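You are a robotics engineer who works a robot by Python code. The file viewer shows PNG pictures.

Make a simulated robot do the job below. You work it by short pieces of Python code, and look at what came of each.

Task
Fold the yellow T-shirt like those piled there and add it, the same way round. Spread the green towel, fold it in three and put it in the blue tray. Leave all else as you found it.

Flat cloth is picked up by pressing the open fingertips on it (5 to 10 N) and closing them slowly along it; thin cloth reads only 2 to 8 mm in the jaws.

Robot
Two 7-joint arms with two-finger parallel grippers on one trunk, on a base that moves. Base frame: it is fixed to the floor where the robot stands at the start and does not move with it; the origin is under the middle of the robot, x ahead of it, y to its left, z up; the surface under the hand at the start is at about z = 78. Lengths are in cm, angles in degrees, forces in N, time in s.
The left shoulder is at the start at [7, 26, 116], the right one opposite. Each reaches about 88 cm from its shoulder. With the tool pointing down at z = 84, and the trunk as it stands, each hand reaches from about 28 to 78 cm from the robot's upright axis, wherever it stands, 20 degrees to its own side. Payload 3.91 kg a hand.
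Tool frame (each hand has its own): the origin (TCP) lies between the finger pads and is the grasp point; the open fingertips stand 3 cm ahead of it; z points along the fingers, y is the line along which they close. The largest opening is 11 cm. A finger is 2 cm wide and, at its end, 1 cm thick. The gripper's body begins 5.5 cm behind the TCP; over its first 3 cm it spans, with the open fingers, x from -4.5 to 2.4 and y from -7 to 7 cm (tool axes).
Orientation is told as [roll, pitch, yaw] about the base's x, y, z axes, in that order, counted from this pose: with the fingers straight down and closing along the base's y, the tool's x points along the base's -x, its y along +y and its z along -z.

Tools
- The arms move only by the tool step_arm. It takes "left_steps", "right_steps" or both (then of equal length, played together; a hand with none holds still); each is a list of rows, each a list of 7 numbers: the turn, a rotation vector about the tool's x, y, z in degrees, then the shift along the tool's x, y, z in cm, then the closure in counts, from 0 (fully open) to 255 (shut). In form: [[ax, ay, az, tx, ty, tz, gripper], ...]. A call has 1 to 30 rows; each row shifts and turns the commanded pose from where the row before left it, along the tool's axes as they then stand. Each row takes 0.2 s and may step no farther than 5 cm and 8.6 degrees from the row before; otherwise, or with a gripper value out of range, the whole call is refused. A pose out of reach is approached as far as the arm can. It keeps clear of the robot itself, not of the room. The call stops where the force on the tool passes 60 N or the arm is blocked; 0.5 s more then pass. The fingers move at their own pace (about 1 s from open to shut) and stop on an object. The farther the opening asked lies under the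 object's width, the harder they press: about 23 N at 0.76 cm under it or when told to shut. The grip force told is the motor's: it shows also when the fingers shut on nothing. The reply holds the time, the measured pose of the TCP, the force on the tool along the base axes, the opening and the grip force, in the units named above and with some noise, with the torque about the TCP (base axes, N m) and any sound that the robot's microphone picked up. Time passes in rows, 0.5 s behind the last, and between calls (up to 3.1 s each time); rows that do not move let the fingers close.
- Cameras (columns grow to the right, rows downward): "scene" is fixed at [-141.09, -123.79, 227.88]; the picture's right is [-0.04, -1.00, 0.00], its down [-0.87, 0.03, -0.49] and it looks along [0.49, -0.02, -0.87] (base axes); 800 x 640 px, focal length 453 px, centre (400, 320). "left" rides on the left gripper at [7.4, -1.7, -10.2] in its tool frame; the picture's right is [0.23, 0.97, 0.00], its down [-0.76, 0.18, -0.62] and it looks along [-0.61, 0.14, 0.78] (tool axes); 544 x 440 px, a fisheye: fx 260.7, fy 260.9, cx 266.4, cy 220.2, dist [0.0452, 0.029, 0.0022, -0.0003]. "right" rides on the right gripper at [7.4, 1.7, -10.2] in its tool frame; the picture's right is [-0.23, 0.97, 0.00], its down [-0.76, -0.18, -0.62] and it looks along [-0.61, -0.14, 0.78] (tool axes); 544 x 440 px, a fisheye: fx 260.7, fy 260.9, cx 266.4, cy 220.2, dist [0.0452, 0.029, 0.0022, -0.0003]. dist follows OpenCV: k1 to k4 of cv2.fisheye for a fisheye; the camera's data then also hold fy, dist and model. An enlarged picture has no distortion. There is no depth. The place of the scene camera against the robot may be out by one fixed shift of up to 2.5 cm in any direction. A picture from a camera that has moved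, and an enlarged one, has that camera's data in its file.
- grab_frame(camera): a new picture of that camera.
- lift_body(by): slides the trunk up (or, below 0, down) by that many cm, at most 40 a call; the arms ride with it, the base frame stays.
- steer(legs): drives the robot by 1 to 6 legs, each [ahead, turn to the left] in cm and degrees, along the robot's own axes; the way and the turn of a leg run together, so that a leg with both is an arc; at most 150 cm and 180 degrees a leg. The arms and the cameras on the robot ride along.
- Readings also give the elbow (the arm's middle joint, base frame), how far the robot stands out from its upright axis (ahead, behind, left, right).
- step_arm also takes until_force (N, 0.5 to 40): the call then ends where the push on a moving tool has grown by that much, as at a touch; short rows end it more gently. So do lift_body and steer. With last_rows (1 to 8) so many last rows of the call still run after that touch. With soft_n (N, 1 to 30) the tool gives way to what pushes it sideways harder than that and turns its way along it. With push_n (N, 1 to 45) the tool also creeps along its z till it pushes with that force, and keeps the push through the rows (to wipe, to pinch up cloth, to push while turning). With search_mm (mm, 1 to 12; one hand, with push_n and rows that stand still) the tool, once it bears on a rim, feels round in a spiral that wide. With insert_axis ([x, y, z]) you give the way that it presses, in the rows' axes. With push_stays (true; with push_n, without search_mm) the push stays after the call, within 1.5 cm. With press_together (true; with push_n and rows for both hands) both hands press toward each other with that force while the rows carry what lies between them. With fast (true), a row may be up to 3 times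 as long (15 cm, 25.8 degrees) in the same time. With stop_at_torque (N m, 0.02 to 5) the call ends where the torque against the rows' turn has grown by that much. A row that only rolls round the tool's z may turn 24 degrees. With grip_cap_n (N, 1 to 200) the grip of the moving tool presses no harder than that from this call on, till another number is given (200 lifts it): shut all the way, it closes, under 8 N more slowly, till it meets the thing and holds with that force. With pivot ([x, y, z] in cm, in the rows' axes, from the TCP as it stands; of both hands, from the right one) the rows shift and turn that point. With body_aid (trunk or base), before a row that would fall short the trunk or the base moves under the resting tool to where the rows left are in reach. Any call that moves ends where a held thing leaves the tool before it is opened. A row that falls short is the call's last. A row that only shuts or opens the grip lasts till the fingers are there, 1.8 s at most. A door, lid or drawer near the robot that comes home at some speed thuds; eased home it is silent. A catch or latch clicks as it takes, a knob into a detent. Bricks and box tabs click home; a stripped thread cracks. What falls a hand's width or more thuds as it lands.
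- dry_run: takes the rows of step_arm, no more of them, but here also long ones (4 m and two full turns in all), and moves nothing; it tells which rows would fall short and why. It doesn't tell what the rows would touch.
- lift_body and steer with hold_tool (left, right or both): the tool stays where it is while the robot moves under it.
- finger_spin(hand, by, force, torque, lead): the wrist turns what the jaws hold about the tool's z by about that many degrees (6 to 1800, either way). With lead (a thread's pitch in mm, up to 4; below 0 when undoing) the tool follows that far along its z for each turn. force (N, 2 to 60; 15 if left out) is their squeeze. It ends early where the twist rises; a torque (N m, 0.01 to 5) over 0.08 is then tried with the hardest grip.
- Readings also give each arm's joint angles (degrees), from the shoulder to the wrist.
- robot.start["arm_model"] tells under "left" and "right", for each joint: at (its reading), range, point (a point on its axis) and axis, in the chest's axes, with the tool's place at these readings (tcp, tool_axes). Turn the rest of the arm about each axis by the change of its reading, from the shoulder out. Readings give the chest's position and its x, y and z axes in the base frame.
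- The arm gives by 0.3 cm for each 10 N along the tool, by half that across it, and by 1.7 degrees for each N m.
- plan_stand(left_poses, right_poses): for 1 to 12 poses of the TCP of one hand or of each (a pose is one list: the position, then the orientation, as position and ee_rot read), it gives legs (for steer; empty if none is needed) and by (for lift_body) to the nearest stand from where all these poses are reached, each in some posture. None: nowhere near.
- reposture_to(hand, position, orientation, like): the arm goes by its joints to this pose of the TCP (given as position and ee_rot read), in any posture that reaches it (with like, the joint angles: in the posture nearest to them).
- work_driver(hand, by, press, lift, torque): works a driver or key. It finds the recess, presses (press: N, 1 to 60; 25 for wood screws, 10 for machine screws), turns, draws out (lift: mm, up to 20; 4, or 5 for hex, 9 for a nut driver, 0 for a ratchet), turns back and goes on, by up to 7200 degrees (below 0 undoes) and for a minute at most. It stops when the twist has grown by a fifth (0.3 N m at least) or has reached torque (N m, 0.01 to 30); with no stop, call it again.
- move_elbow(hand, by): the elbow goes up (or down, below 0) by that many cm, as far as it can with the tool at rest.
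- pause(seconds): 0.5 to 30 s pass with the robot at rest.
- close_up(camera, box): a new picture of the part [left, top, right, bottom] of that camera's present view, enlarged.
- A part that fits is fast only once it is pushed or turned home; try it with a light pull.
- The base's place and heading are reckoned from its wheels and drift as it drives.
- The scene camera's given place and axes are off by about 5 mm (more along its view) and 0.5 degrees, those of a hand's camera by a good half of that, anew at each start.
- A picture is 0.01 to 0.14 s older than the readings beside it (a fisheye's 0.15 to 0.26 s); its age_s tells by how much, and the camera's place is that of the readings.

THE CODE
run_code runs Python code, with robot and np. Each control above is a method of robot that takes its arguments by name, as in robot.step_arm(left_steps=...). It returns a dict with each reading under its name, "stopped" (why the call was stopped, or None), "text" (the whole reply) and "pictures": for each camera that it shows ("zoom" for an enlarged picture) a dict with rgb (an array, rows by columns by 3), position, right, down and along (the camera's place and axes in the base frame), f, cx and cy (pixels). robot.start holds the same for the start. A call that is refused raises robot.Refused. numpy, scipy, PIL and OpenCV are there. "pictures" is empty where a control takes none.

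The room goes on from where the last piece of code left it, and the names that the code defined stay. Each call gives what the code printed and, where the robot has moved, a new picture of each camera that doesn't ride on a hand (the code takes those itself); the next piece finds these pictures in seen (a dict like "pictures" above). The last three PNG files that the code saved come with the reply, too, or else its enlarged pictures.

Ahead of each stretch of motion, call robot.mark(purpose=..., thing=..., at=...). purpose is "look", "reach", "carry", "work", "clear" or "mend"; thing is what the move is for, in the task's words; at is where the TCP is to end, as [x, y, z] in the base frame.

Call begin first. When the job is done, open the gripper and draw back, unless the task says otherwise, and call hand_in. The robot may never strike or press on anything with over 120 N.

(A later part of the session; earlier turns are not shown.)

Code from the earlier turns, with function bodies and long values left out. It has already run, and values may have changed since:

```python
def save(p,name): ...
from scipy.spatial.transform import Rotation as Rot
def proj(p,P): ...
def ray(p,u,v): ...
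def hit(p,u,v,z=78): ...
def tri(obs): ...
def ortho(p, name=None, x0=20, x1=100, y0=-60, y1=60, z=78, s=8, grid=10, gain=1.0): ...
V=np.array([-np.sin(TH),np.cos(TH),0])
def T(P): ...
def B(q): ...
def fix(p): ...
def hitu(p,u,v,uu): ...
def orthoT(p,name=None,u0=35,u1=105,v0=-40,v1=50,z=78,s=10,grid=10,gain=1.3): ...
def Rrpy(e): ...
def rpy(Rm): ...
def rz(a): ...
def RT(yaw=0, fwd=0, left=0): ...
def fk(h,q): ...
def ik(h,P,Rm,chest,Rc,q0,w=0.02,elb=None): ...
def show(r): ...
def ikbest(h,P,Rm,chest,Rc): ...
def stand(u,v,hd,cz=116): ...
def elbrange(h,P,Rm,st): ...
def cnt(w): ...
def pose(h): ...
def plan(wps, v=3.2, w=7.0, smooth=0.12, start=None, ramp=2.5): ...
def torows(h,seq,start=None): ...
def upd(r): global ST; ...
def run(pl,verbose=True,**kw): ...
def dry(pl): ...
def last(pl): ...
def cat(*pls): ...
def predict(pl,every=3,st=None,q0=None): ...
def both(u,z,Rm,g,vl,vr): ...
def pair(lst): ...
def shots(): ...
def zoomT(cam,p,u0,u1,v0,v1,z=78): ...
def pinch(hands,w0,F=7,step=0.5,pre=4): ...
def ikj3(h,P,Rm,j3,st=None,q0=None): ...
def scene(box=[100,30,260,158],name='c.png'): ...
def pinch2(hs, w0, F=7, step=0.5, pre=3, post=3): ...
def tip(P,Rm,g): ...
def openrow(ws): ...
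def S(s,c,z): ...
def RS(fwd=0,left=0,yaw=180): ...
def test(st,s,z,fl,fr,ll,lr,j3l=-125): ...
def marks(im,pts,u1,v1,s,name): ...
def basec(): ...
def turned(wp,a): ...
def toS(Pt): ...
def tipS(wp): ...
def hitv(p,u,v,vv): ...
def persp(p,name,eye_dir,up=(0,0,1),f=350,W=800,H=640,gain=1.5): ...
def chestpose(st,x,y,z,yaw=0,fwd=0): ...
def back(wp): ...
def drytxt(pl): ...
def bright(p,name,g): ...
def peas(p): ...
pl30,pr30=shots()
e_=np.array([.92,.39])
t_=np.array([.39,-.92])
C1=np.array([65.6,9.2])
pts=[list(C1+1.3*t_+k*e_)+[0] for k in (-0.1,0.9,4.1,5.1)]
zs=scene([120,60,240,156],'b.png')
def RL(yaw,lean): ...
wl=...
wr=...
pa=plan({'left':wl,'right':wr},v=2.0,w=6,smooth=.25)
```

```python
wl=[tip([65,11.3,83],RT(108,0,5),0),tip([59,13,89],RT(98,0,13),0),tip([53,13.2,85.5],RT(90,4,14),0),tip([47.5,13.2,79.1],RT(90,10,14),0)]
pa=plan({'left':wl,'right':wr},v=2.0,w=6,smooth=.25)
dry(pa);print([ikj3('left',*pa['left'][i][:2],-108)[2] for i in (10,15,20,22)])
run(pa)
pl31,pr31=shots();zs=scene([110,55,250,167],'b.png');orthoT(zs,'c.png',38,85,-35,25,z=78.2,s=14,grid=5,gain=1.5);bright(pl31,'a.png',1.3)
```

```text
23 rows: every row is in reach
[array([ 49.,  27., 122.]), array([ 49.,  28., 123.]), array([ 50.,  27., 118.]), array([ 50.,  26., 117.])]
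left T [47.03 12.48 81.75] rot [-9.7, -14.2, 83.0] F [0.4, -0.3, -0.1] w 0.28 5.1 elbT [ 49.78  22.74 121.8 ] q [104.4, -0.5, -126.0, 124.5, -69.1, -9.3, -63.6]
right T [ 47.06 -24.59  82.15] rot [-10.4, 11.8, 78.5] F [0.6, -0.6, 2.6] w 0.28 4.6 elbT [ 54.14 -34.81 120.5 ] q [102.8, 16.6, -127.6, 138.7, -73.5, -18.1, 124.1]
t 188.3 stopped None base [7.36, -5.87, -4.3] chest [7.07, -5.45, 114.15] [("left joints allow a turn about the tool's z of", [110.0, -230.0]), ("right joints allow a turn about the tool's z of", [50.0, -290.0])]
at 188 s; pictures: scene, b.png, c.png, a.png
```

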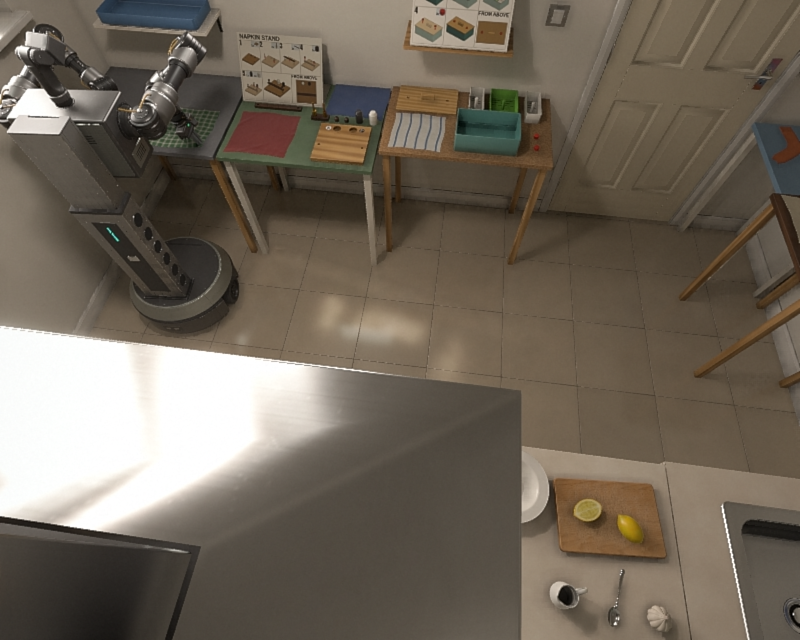

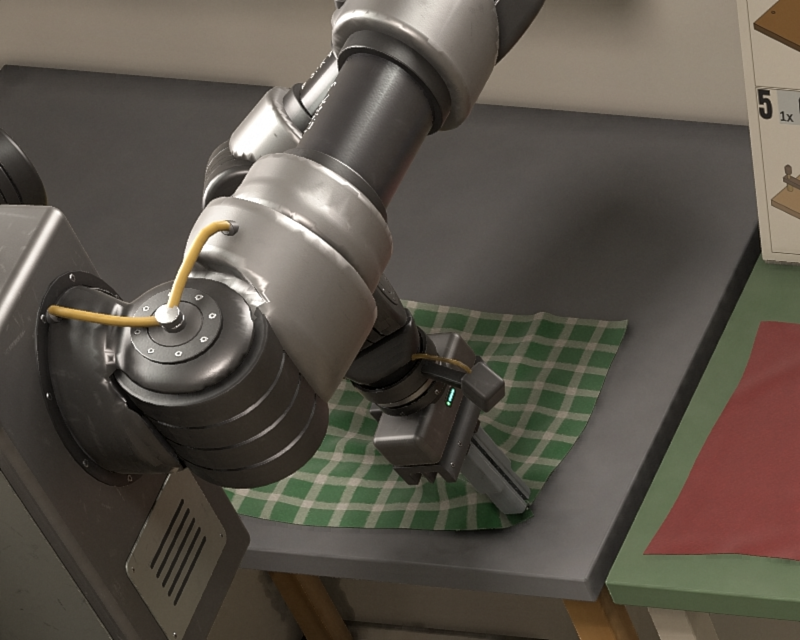

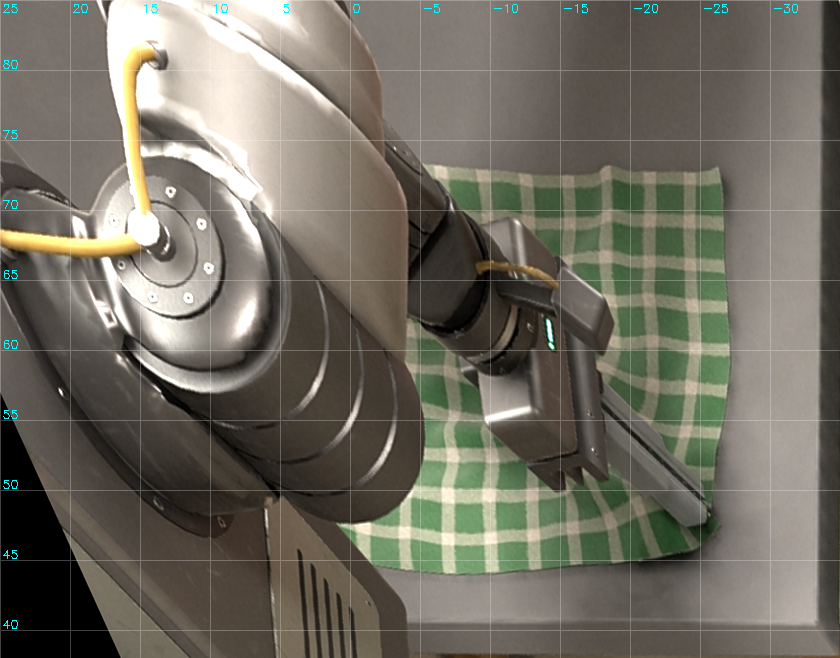

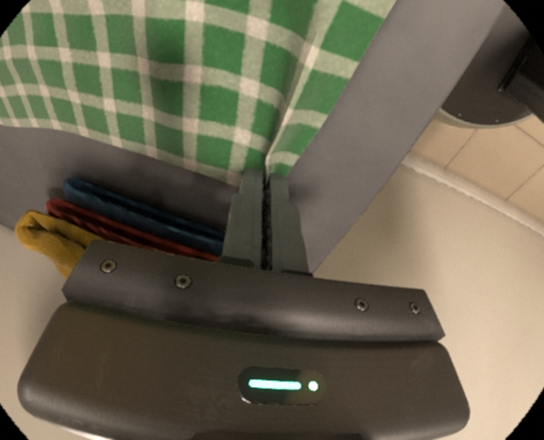

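```python
robot.mark(purpose='clear',thing='green towel',at=list(map(float,B([55,13,93]))))
po=openrow({'left':2.2,'right':2.2})
pa=plan({'left':[tip([46.8,13.2,80.3],RT(90,8,14),3.2),tip([48,13.2,86],RT(90,4,12),3.2),tip([60,13.3,91],RT(90,0,8),3.2)],
         'right':[tip([46.8,-25.2,80.4],Rot.from_rotvec(-V*np.radians(8)).as_matrix()@RL(90,11),3.2),tip([48,-25.2,86],RL(90,6),3.2),tip([60,-25.2,91],RT(90),3.2)]},v=2.8,smooth=.25,start=last(po))
dry(cat(po,pa));run(cat(po,pa))
pl32,pr32=shots();zs=scene([110,55,250,167],'c.png')
orthoT(pl32,'a.png',38,85,-35,25,z=78.2,s=14,grid=5,gain=1.4);orthoT(pr32,'b.png',38,85,-35,25,z=78.2,s=14,grid=5,gain=1.7)
```

```text
10 rows: every row is in reach
left T [59.99 12.99 94.05] rot [-0.3, -7.8, 81.0] F [0.4, 0.4, 0.2] w 3.18 0.1 elbT [ 46.78  27.42 129.8 ] q [117.1, 7.2, -122.9, 96.0, -66.7, 22.3, -100.3]
right T [ 60.07 -25.13  93.85] rot [0.2, 0.1, 80.8] F [0.1, -0.1, 0.3] w 3.18 0.1 elbT [ 48.9  -44.89 128.1 ] q [117.6, 32.4, -121.5, 110.5, -67.3, 16.3, 79.8]
t 191.3 stopped None base [7.36, -5.87, -4.3] chest [7.11, -5.43, 114.08] [("left joints allow a turn about the tool's z of", [80.0, -270.0]), ("right joints allow a turn about the tool's z of", [90.0, -250.0])]
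at 191 s; pictures: scene, c.png, a.png, b.png
```

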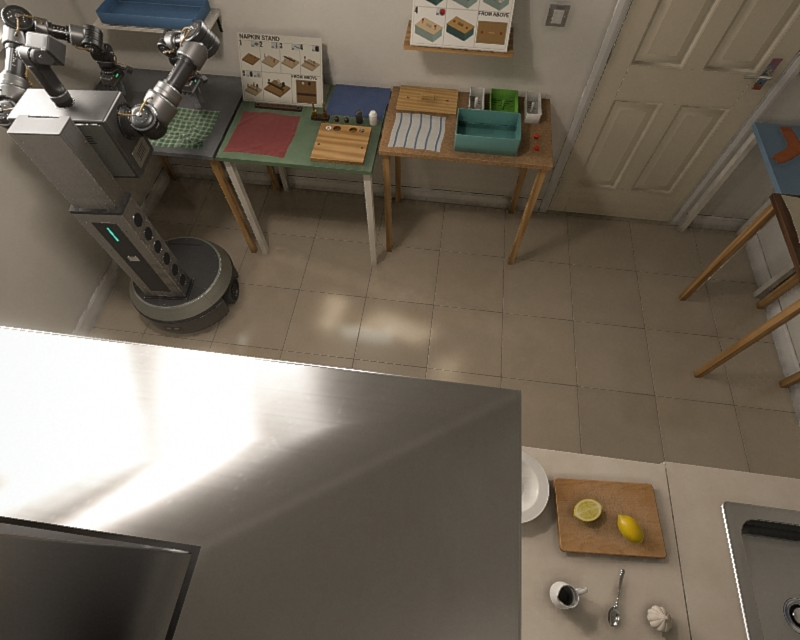

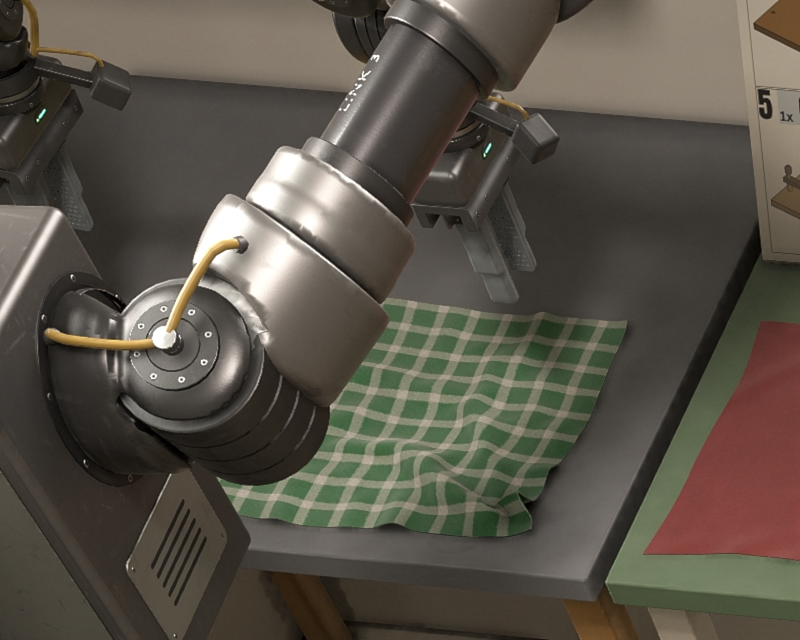

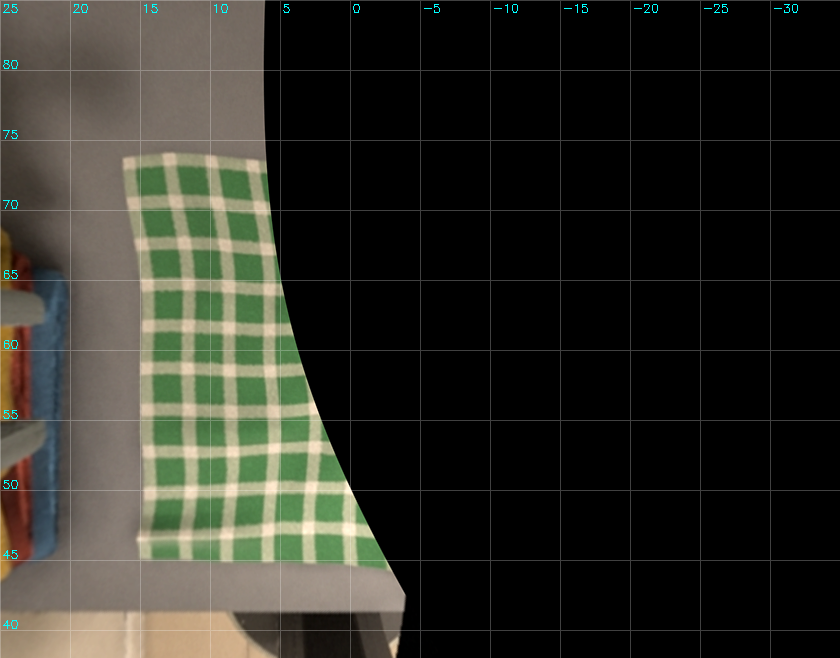

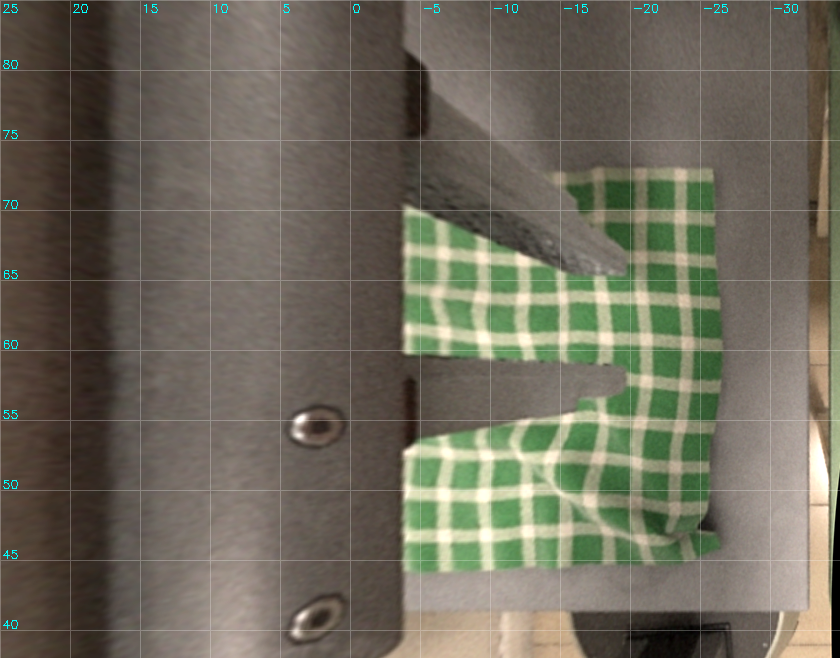

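```python
robot.mark(purpose='reach',thing='green towel',at=list(map(float,B([71.7,14.6,81.1]))))
pa=plan({'left':[tip([71.7,14.5,82],RT(90),3)],'right':[tip([70.7,-24.5,82],RT(90),3)]},v=3)
dry(pa);predict(pa,9);run(pa)
pl33,pr33=shots()
marks(orthoT(pl33,None,60,80,2,22,z=78.2,s=26,grid=2,gain=1.5),[[71.7+k,14.5] for k in (-2.5,-1.5,1.5,2.5)],80,22,26,'a.png')
marks(orthoT(pr33,None,60,80,-32,-12,z=78.2,s=26,grid=2,gain=1.9),[[70.7+k,-24.5] for k in (-2.5,-1.5,1.5,2.5)],80,-12,26,'b.png')
```

```text
7 rows: every row is in reach
l 0 [60.9 13.1 93.4] [ 116.    7. -124.   94.  -66.   22. -102.] err 0.0 elb [ 47.  27. 129.] wr [ 61.  11. 112.]
l 6 [71.7 14.5 85. ] [ 102.    1. -134.   59.  -56.   32. -121.] err 0.0 elb [ 50.  24. 120.] wr [ 72.  14. 104.]
r 0 [ 60.9 -25.1  93.2] [ 117.   32. -122.  109.  -67.   16.   79.] err 0.0 elb [ 49. -44. 128.] wr [ 61. -25. 112.]
r 6 [ 70.7 -24.5  85. ] [ 104.   22. -128.   79.  -60.   19.   63.] err 0.0 elb [ 53. -38. 121.] wr [ 71. -24. 104.]
left T [71.68 14.48 85.06] rot [-0.1, 0.0, 80.5] F [0.4, 0.0, 0.4] w 3.18 0.1 elbT [ 50.24  24.24 118.8 ] q [100.0, 1.8, -127.5, 56.7, -62.8, 28.2, -126.7]
right T [ 70.63 -24.41  84.94] rot [0.2, 0.0, 80.9] F [0.2, -0.2, 0.3] w 3.18 0.0 elbT [ 53.44 -38.57 120.3 ] q [102.8, 22.6, -124.2, 78.3, -63.6, 17.5, 61.0]
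t 193.4 stopped None base [7.36, -5.87, -4.3] chest [7.06, -5.43, 114.0] [("left joints allow a turn about the tool's z of", [60.0, -310.0]), ("right joints allow a turn about the tool's z of", [120.0, -240.0])]
at 193 s; pictures: scene, a.png, b.png
```

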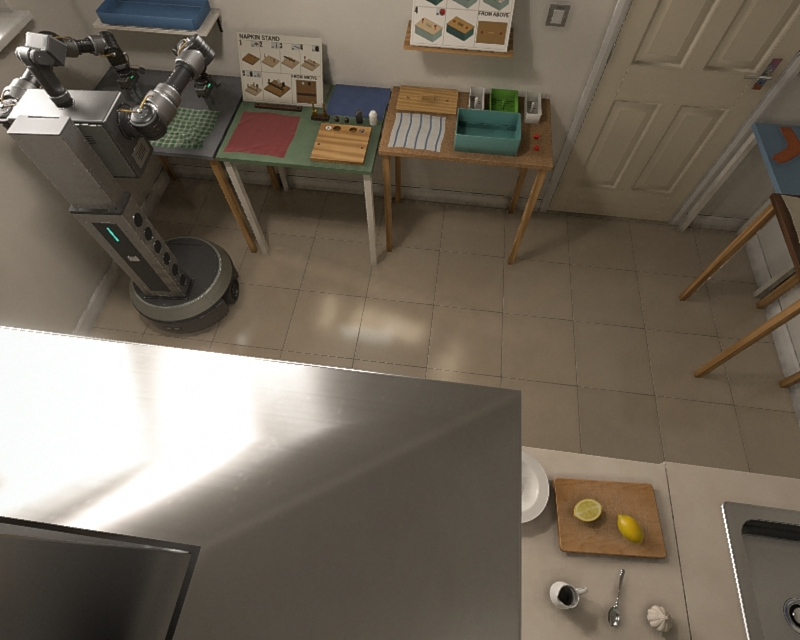

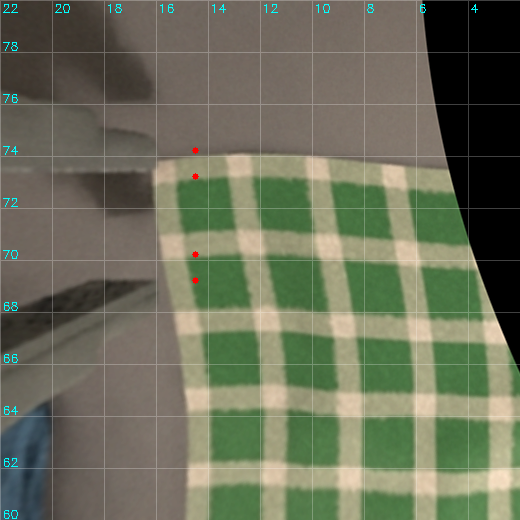

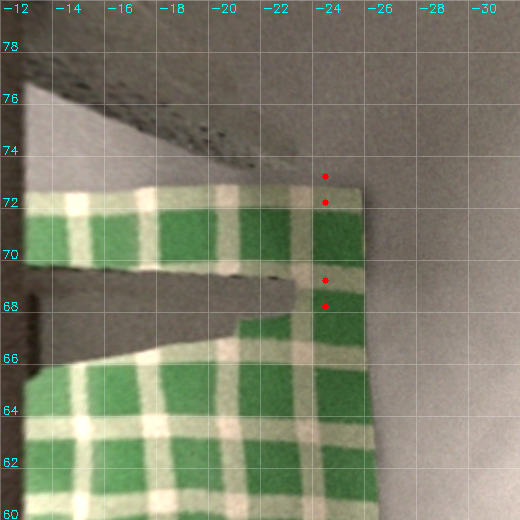

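```python
run(plan({'left':[tip([71.6,14.5,78.4],RT(90),3.2)],'right':[tip([70.5,-24.5,78.4],RT(90),3.2)]},v=1.5),verbose=False)
pinch2({'left':[-1,0,0],'right':[-1,0,0]},3.2,F=7,pre=3)
bright(robot.close_up(camera='left',box=[185,90,345,250])['pictures']['zoom'],'a.png',1.4)
bright(robot.close_up(camera='right',box=[180,100,340,260])['pictures']['zoom'],'b.png',1.9)
wl=[tip([68,14.3,82.8],RT(90,8,4),0),tip([63.3,14,85.6],RT(90,20,9),0),tip([59.7,13.8,83.3],RT(90,32,11),0),tip([59,13.7,79.8],RT(90,40,11),0)]
wr=[tip([67,-24.7,82.8],RT(90,8),0),tip([62.4,-24.9,85.6],RT(90,20),0),tip([58.9,-25.1,83.3],RT(90,32),0),tip([58.2,-25.1,79.8],RT(90,40),0)]
pf=plan({'left':wl,'right':wr},v=1.6,w=4,smooth=.25);dry(pf);predict(pf,4)
```

```text
left T [70.25 14.41 81.13] rot [-0.2, 0.1, 80.6] F [2.0, -1.0, 6.8] w 0.3 3.3 elbT [ 50.36  25.37 116.5 ] q [96.6, 3.5, -126.7, 60.4, -60.3, 22.9, -124.1]
right T [ 69.21 -24.57  81.17] rot [-0.3, 0.0, 80.3] F [1.7, 0.3, 6.9] w 0.28 3.8 elbT [ 53.48 -39.48 117.8 ] q [98.9, 24.1, -123.4, 81.1, -61.5, 12.2, 63.2]
t 197.0 stopped None base [7.37, -5.87, -4.3] chest [7.0, -5.46, 114.0] [('left_mean force', [2.08, -0.94, 7.56]), ('right_mean force', [2.17, -0.11, 6.41]), ("left joints allow a turn about the tool's z of", [60.0, -310.0]), ("right joints allow a turn about the tool's z of", [120.0, -240.0])]
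14 rows: every row is in reach
l 0 [69.9 14.4 81.7] [  98.    4. -126.   63.  -60.   21. -123.] err 0.0 elb [ 50.  26. 117.] wr [ 70.  14. 101.]
l 4 [66.3 14.  86.3] [ 105.    9. -122.   87.  -63.    4. -107.] err 0.0 elb [ 49.  29. 122.] wr [ 63.  12. 105.]
l 8 [60.5 13.4 87.2] [ 108.    8. -122.  111.  -69.  -17.  -82.] err 0.0 elb [ 49.  28. 124.] wr [ 53.  10. 104.]
l 12 [57.3 13.1 82.7] [ 102.   -1. -131.  120.  -77.  -39.  -56.] err 0.0 elb [ 50.  22. 120.] wr [46. 10. 97.]
l 13 [57.1 13.1 82.1] [ 101.   -2. -132.  120.  -78.  -41.  -53.] err 0.0 elb [ 50.  22. 119.] wr [45. 10. 96.]
r 0 [ 68.9 -24.6  81.7] [ 100.   25. -123.   83.  -62.   11.   64.] err 0.0 elb [ 53. -40. 118.] wr [ 68. -25. 101.]
r 4 [ 65.3 -24.7  86.4] [ 106.   32. -121.  104.  -63.   -3.   76.] err 0.0 elb [ 51. -44. 122.] wr [ 62. -25. 105.]
r 8 [ 59.6 -25.   87.3] [ 108.   34. -122.  128.  -66.  -26.   95.] err 0.0 elb [ 50. -46. 123.] wr [ 52. -25. 104.]
r 12 [ 56.4 -25.1  82.7] [ 100.   24. -133.  136.  -75.  -55.  121.] err 0.0 elb [ 53. -39. 118.] wr [ 45. -25.  98.]
r 13 [ 56.3 -25.1  82.1] [  99.   21. -135.  136.  -77.  -58.  125.] err 0.0 elb [ 54. -38. 117.] wr [ 44. -25.  97.]
at 197 s; pictures: scene, a.png, b.png
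```

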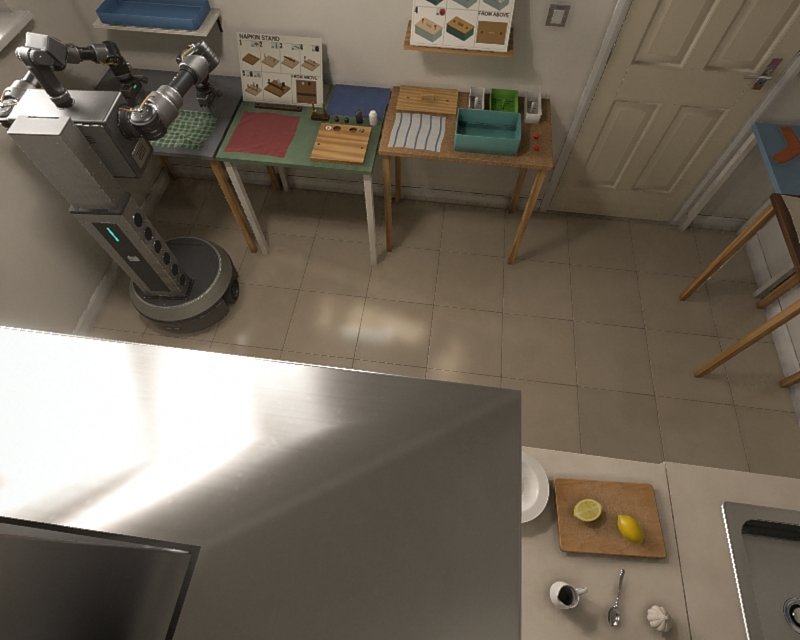

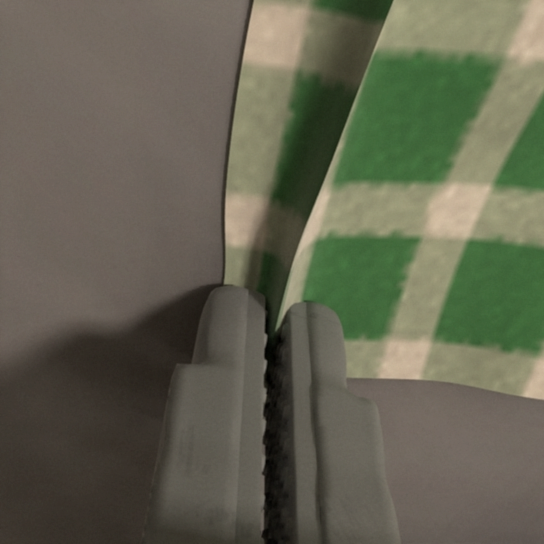

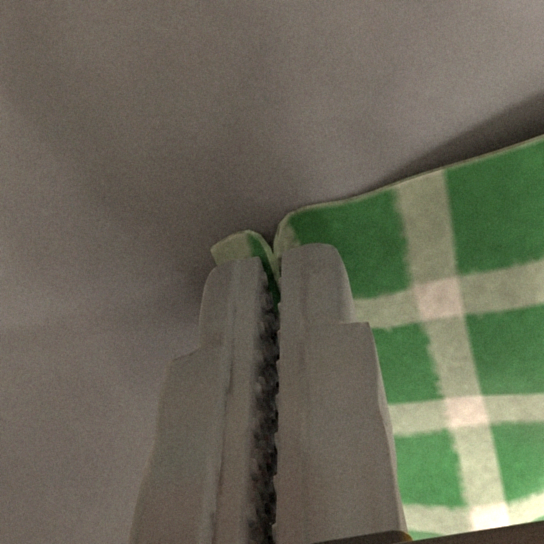

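```python
robot.mark(purpose='work',thing='green towel',at=list(map(float,B([57.1,13.1,82.1]))))
run(pf)
pl34,pr34=shots();zs=scene([110,55,250,167],'c.png');bright(pl34,'a.png',1.3);bright(pr34,'b.png',1.6)
```

```text
left T [57.05 13.12 81.82] rot [-40.1, -8.7, 87.9] F [0.7, 0.1, -0.1] w 0.29 3.4 elbT [ 50.13  20.57 119.7 ] q [101.8, -4.1, -134.5, 119.6, -75.3, -39.8, -52.4]
right T [ 56.19 -25.15  81.81] rot [-39.7, 0.0, 80.9] F [0.7, 0.2, 0.2] w 0.25 3.6 elbT [ 53.91 -38.39 116.9 ] q [97.8, 21.8, -134.1, 136.0, -77.0, -58.6, 124.5]
t 200.6 stopped None base [7.36, -5.87, -4.3] chest [7.11, -5.45, 114.11] [("left joints allow a turn about the tool's z of", [120.0, -220.0]), ("right joints allow a turn about the tool's z of", [50.0, -290.0])]
at 201 s; pictures: scene, c.png, a.png, b.png
```

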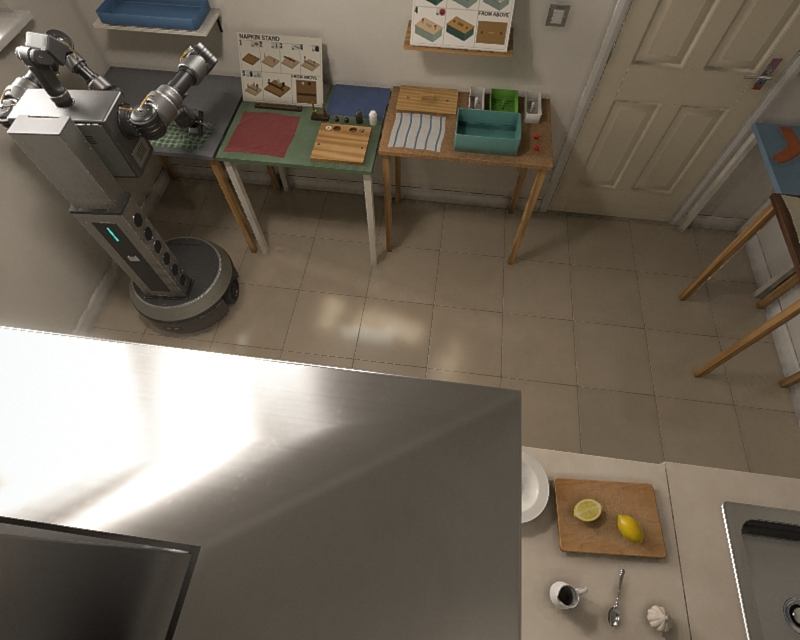

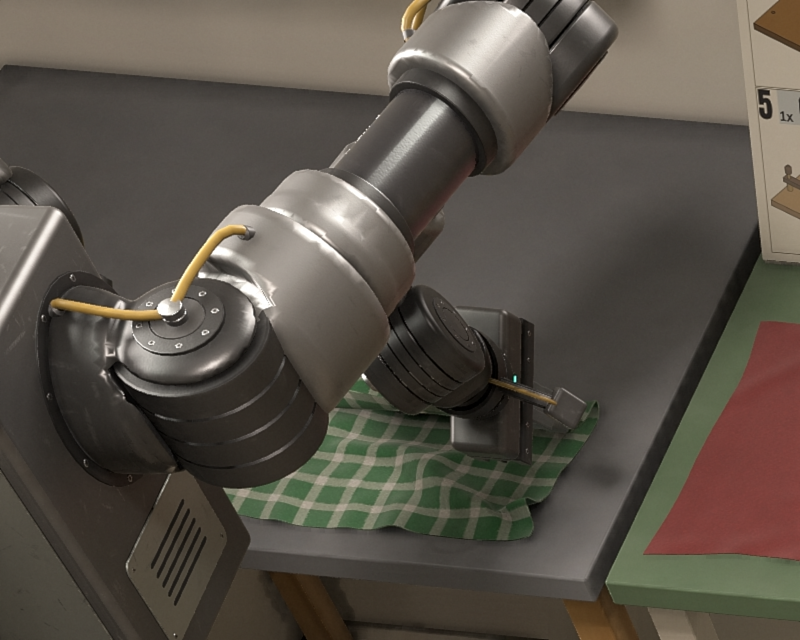

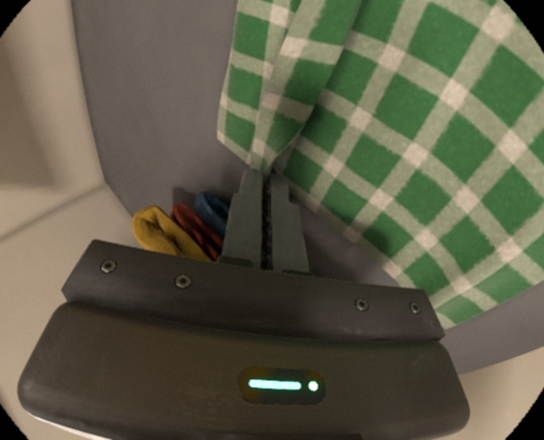

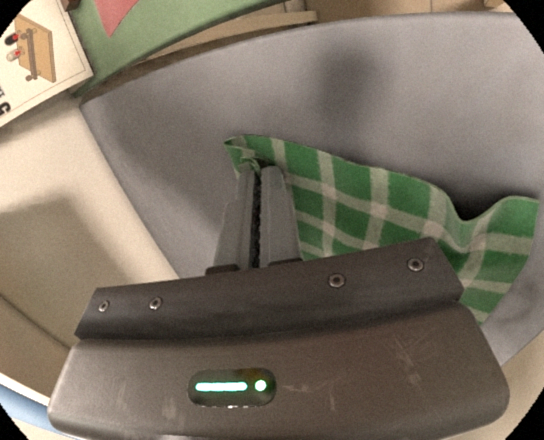

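```python
robot.mark(purpose='clear',thing='green towel',at=list(map(float,B([48,13.5,90]))))
po={h:[(pose(h)[0]+np.array([0,0,.4]),pose(h)[1],0),(pose(h)[0]+np.array([0,0,.4]),pose(h)[1],1.8)] for h in ('left','right')}
pa=plan({'left':[tip([57,13.7,80.2],RT(90,33,11),2),tip([54.5,13.7,80.4],RT(90,24,11),2)],'right':[tip([56.2,-25.1,80.3],RT(90,33),2),tip([53.7,-25.1,80.7],RT(90,24),2)]},v=0.9,w=3.5,smooth=.2,start=last(po),ramp=1.5)
pb=plan({'left':[tip([52,13.7,85],RT(90,14,10),3),tip([48,13.7,87],RT(90,0,8),3.2)],'right':[tip([51.5,-25.1,85],RT(90,14),3),tip([47.5,-25.1,87],RT(90,0),3.2)]},v=2.5,w=6,smooth=.25,start=last(pa),ramp=1.5)
pp_=cat(po,pa,pb);dry(pp_);print([ikj3('left',*pp_['left'][i][:2],-108)[2] for i in (5,8,-1)]);run(pp_)
pl35,pr35=shots();zs=scene([110,55,250,167],'c.png')
orthoT(pl35,'a.png',38,72,-10,22,z=78.3,s=20,grid=2,gain=1.4);orthoT(pr35,'b.png',38,72,-34,-2,z=78.3,s=20,grid=2,gain=1.7)
```

```text
14 rows: every row is in reach
[array([ 50.,  26., 118.]), array([ 50.,  28., 119.]), array([ 48.,  32., 124.])]
left T [47.94 13.22 89.95] rot [-0.2, -8.0, 80.9] F [0.4, 0.0, 0.3] w 3.29 0.0 elbT [ 46.96  30.08 128.1 ] q [114.0, 11.4, -118.1, 124.3, -66.1, 9.1, -76.8]
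right T [ 47.49 -25.06  90.  ] rot [-0.2, -0.1, 80.7] F [0.4, -0.2, 0.2] w 3.05 0.0 elbT [ 48.7  -46.14 127.  ] q [116.2, 34.5, -122.0, 139.0, -63.4, 2.0, 103.9]
t 204.2 stopped None base [7.36, -5.87, -4.3] chest [7.1, -5.46, 114.1] [("left joints allow a turn about the tool's z of", [90.0, -250.0]), ("right joints allow a turn about the tool's z of", [70.0, -270.0])]
at 204 s; pictures: scene, c.png, a.png, b.png
```

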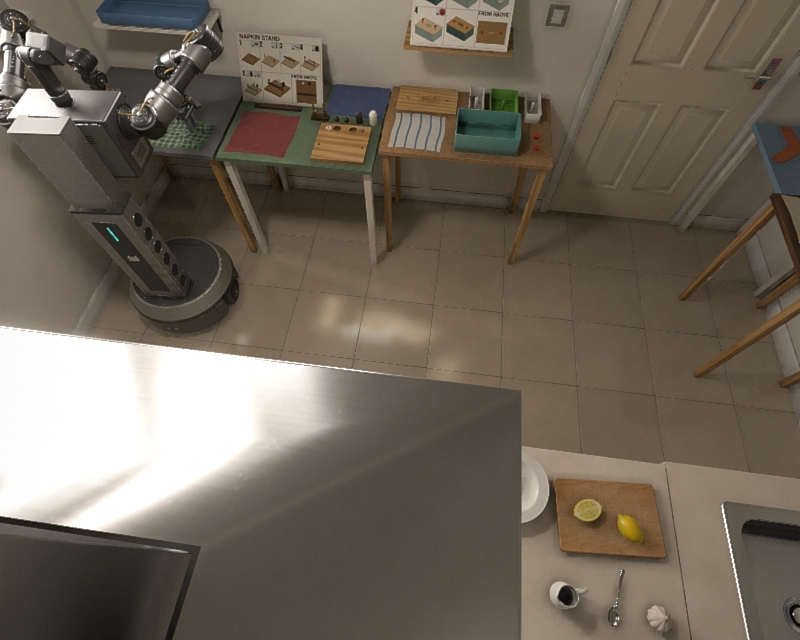

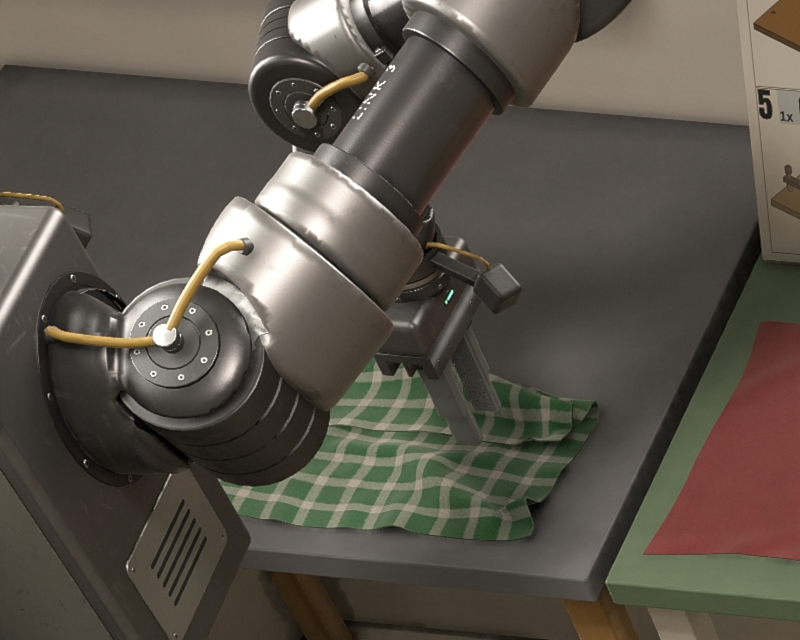

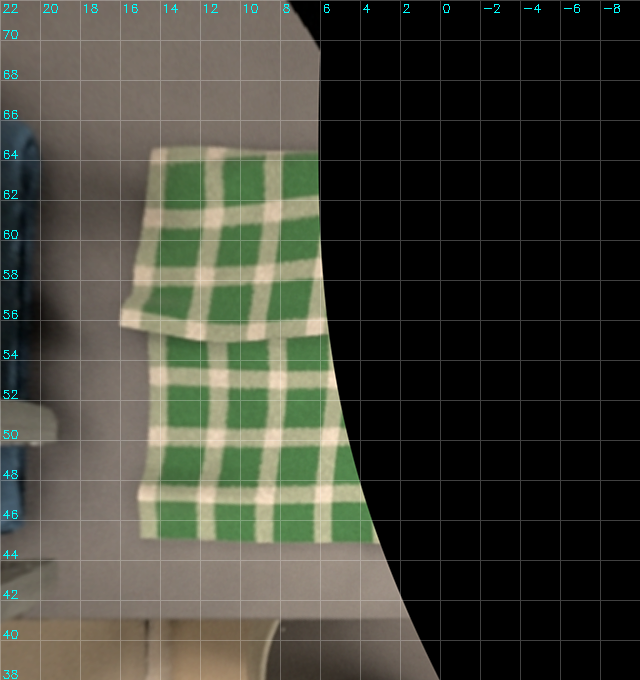

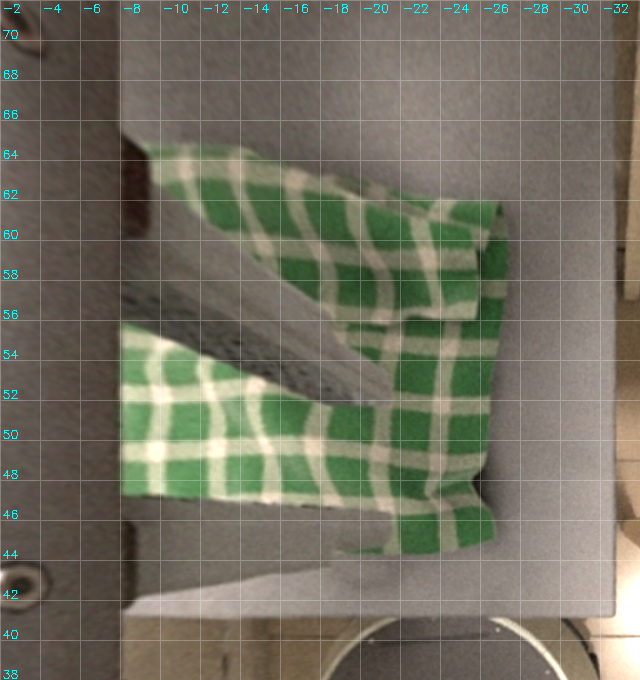

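```python
zr=zoomT('right',pr35,52,67,-29,-8,78.6);bright(zr,'a.png',1.8)
zs=scene([165,108,225,156],'b.png')
w_=persp(zr,'c.png',[0.55,0.4,-1],f=900,gain=1.8)
```

```text
at 204 s; pictures: a.png, b.png, c.png
```

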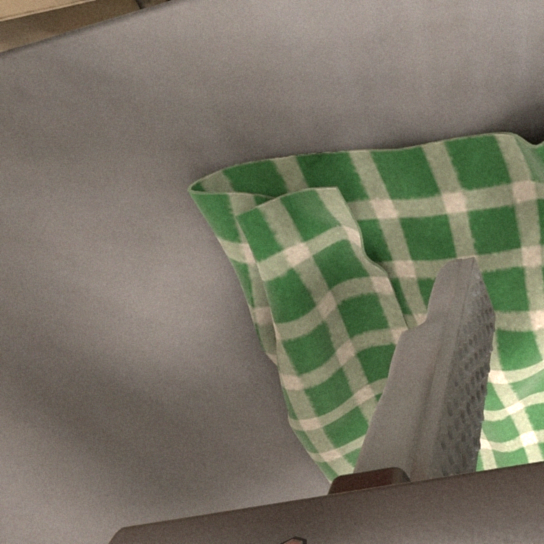

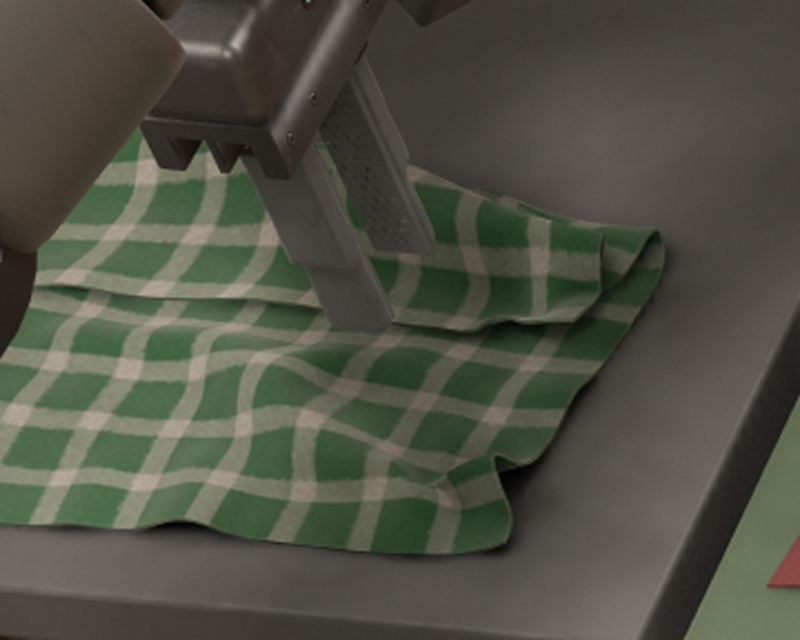

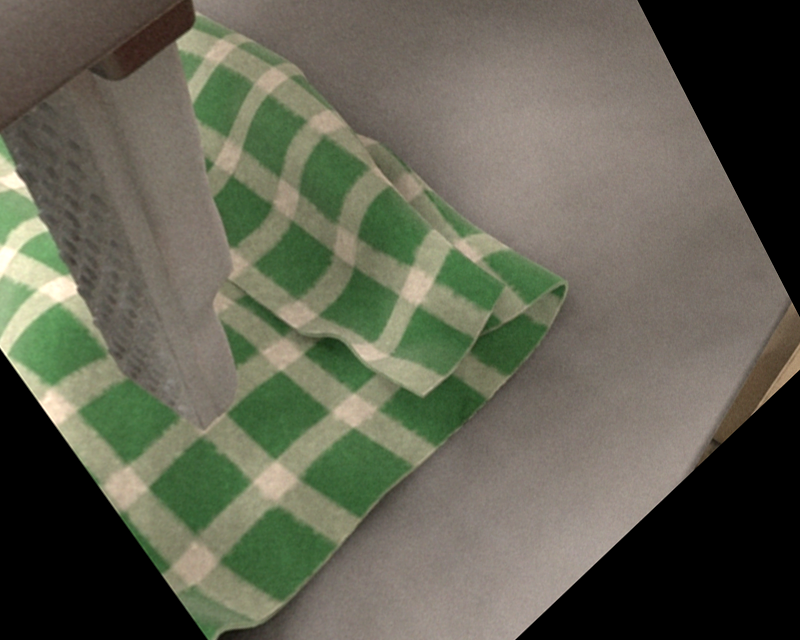

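```python
robot.mark(purpose='reach',thing='green towel',at=list(map(float,B([47.3,13.5,81.1]))))
pa=plan({'left':[tip([47.3,13.5,78.5],RT(90,0,6),3.2)],'right':[tip([46.7,-25.0,78.4],RT(90),3.2)]},v=2.0)
print([ikj3('left',*pa['left'][-1][:2],j)[2] for j in (-120,-110)]);dry(pa)
run(pa)
pinch2({'left':[1,0,0],'right':[1,0,0]},3.2,F=7,pre=3)
bright(robot.close_up(camera='left',box=[185,90,345,250])['pictures']['zoom'],'a.png',1.4)
bright(robot.close_up(camera='right',box=[180,100,340,260])['pictures']['zoom'],'b.png',1.7)
wl=[tip([50.3,13.5,81.8],RT(90,-5,6),0),tip([54.5,13.4,83.8],RT(90,-13,5),0),tip([58.7,13.3,82.4],RT(90,-22,3),0),tip([60.1,13.3,80.2],RT(90,-28,2),0)]
wr=[tip([49.3,-25.2,81.4],RT(90,-5),0),tip([52.7,-25.5,83.2],RT(90,-13),0),tip([56,-25.6,82.2],RT(90,-22),0),tip([57.2,-25.6,80.4],RT(90,-28),0)]
pf=plan({'left':wl,'right':wr},v=1.3,w=3.5,smooth=.25);dry(pf);predict(pf,4)
```

```text
[array([ 49.,  31., 120.]), array([ 49.,  32., 116.])]
6 rows: every row is in reach
left T [47.38 13.22 81.47] rot [-0.1, -6.2, 80.6] F [0.1, 0.0, 0.3] w 3.29 0.0 elbT [ 49.14  29.73 121.  ] q [103.3, 10.3, -123.6, 121.3, -62.8, -2.9, -78.9]
right T [ 46.67 -25.05  81.34] rot [-0.2, -0.1, 80.7] F [0.3, -0.1, 0.4] w 3.05 0.0 elbT [ 51.41 -44.78 119.6 ] q [102.8, 32.4, -126.5, 135.1, -60.9, -12.4, 101.0]
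t 205.9 stopped None base [7.36, -5.87, -4.3] chest [7.1, -5.45, 114.02] [("left joints allow a turn about the tool's z of", [90.0, -250.0]), ("right joints allow a turn about the tool's z of", [70.0, -270.0])]
left T [48.64 13.24 81.21] rot [0.2, -6.1, 80.3] F [-1.3, 0.3, 5.9] w 0.3 3.9 elbT [ 49.21  29.95 120.7 ] q [102.8, 10.7, -123.7, 118.0, -62.6, -1.6, -82.4]
right T [ 47.99 -25.01  81.17] rot [0.1, -0.1, 80.5] F [-2.0, 0.0, 7.5] w 0.33 4.9 elbT [ 51.36 -45.09 119.4 ] q [102.5, 32.9, -126.1, 131.8, -60.7, -10.4, 98.0]
t 208.3 stopped None base [7.36, -5.87, -4.3] chest [6.98, -5.45, 114.02] [('left_mean force', [-1.49, 0.11, 6.74]), ('right_mean force', [-1.7, -0.11, 7.09]), ("left joints allow a turn about the tool's z of", [90.0, -250.0]), ("right joints allow a turn about the tool's z of", [70.0, -270.0])]
15 rows: every row is in reach
l 0 [48.9 13.2 81.6] [ 103.   11. -123.  117.  -63.   -0.  -83.] err 0.0 elb [ 49.  30. 121.] wr [ 49.  11. 101.]
l 4 [51.7 13.2 85.2] [ 107.   11. -122.  109.  -64.   14.  -92.] err 0.0 elb [ 48.  30. 123.] wr [ 54.  11. 104.]
l 8 [56.4 13.1 86.2] [ 106.    7. -125.   90.  -66.   30. -107.] err 0.0 elb [ 49.  28. 123.] wr [ 61.  12. 105.]
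l 12 [60.6 13.2 84. ] [ 102.   -3. -138.   64.  -67.   51. -124.] err 0.0 elb [ 50.  21. 119.] wr [ 69.  12. 101.]
l 14 [61.5 13.2 82.8] [  99.   -8. -146.   55.  -65.   61. -128.] err 0.0 elb [ 50.  19. 117.] wr [ 70.  13. 100.]
r 0 [ 48.2 -25.   81.6] [ 103.   33. -126.  131.  -61.   -9.   97.] err 0.0 elb [ 51. -45. 120.] wr [ 48. -25. 101.]
r 4 [ 50.5 -25.3  84.8] [ 108.   34. -124.  124.  -62.    6.   91.] err 0.0 elb [ 50. -46. 122.] wr [ 53. -25. 104.]
r 8 [ 54.4 -25.5  85.8] [ 108.   31. -125.  110.  -64.   21.   79.] err 0.0 elb [ 51. -44. 123.] wr [ 59. -26. 104.]
r 12 [ 57.8 -25.6  84. ] [ 104.   25. -130.   91.  -66.   36.   66.] err 0.0 elb [ 53. -40. 121.] wr [ 66. -26. 101.]
r 14 [ 58.6 -25.6  83. ] [ 102.   22. -132.   85.  -67.   40.   62.] err 0.0 elb [ 54. -38. 120.] wr [ 68. -26. 100.]
at 208 s; pictures: scene, a.png, b.png
```

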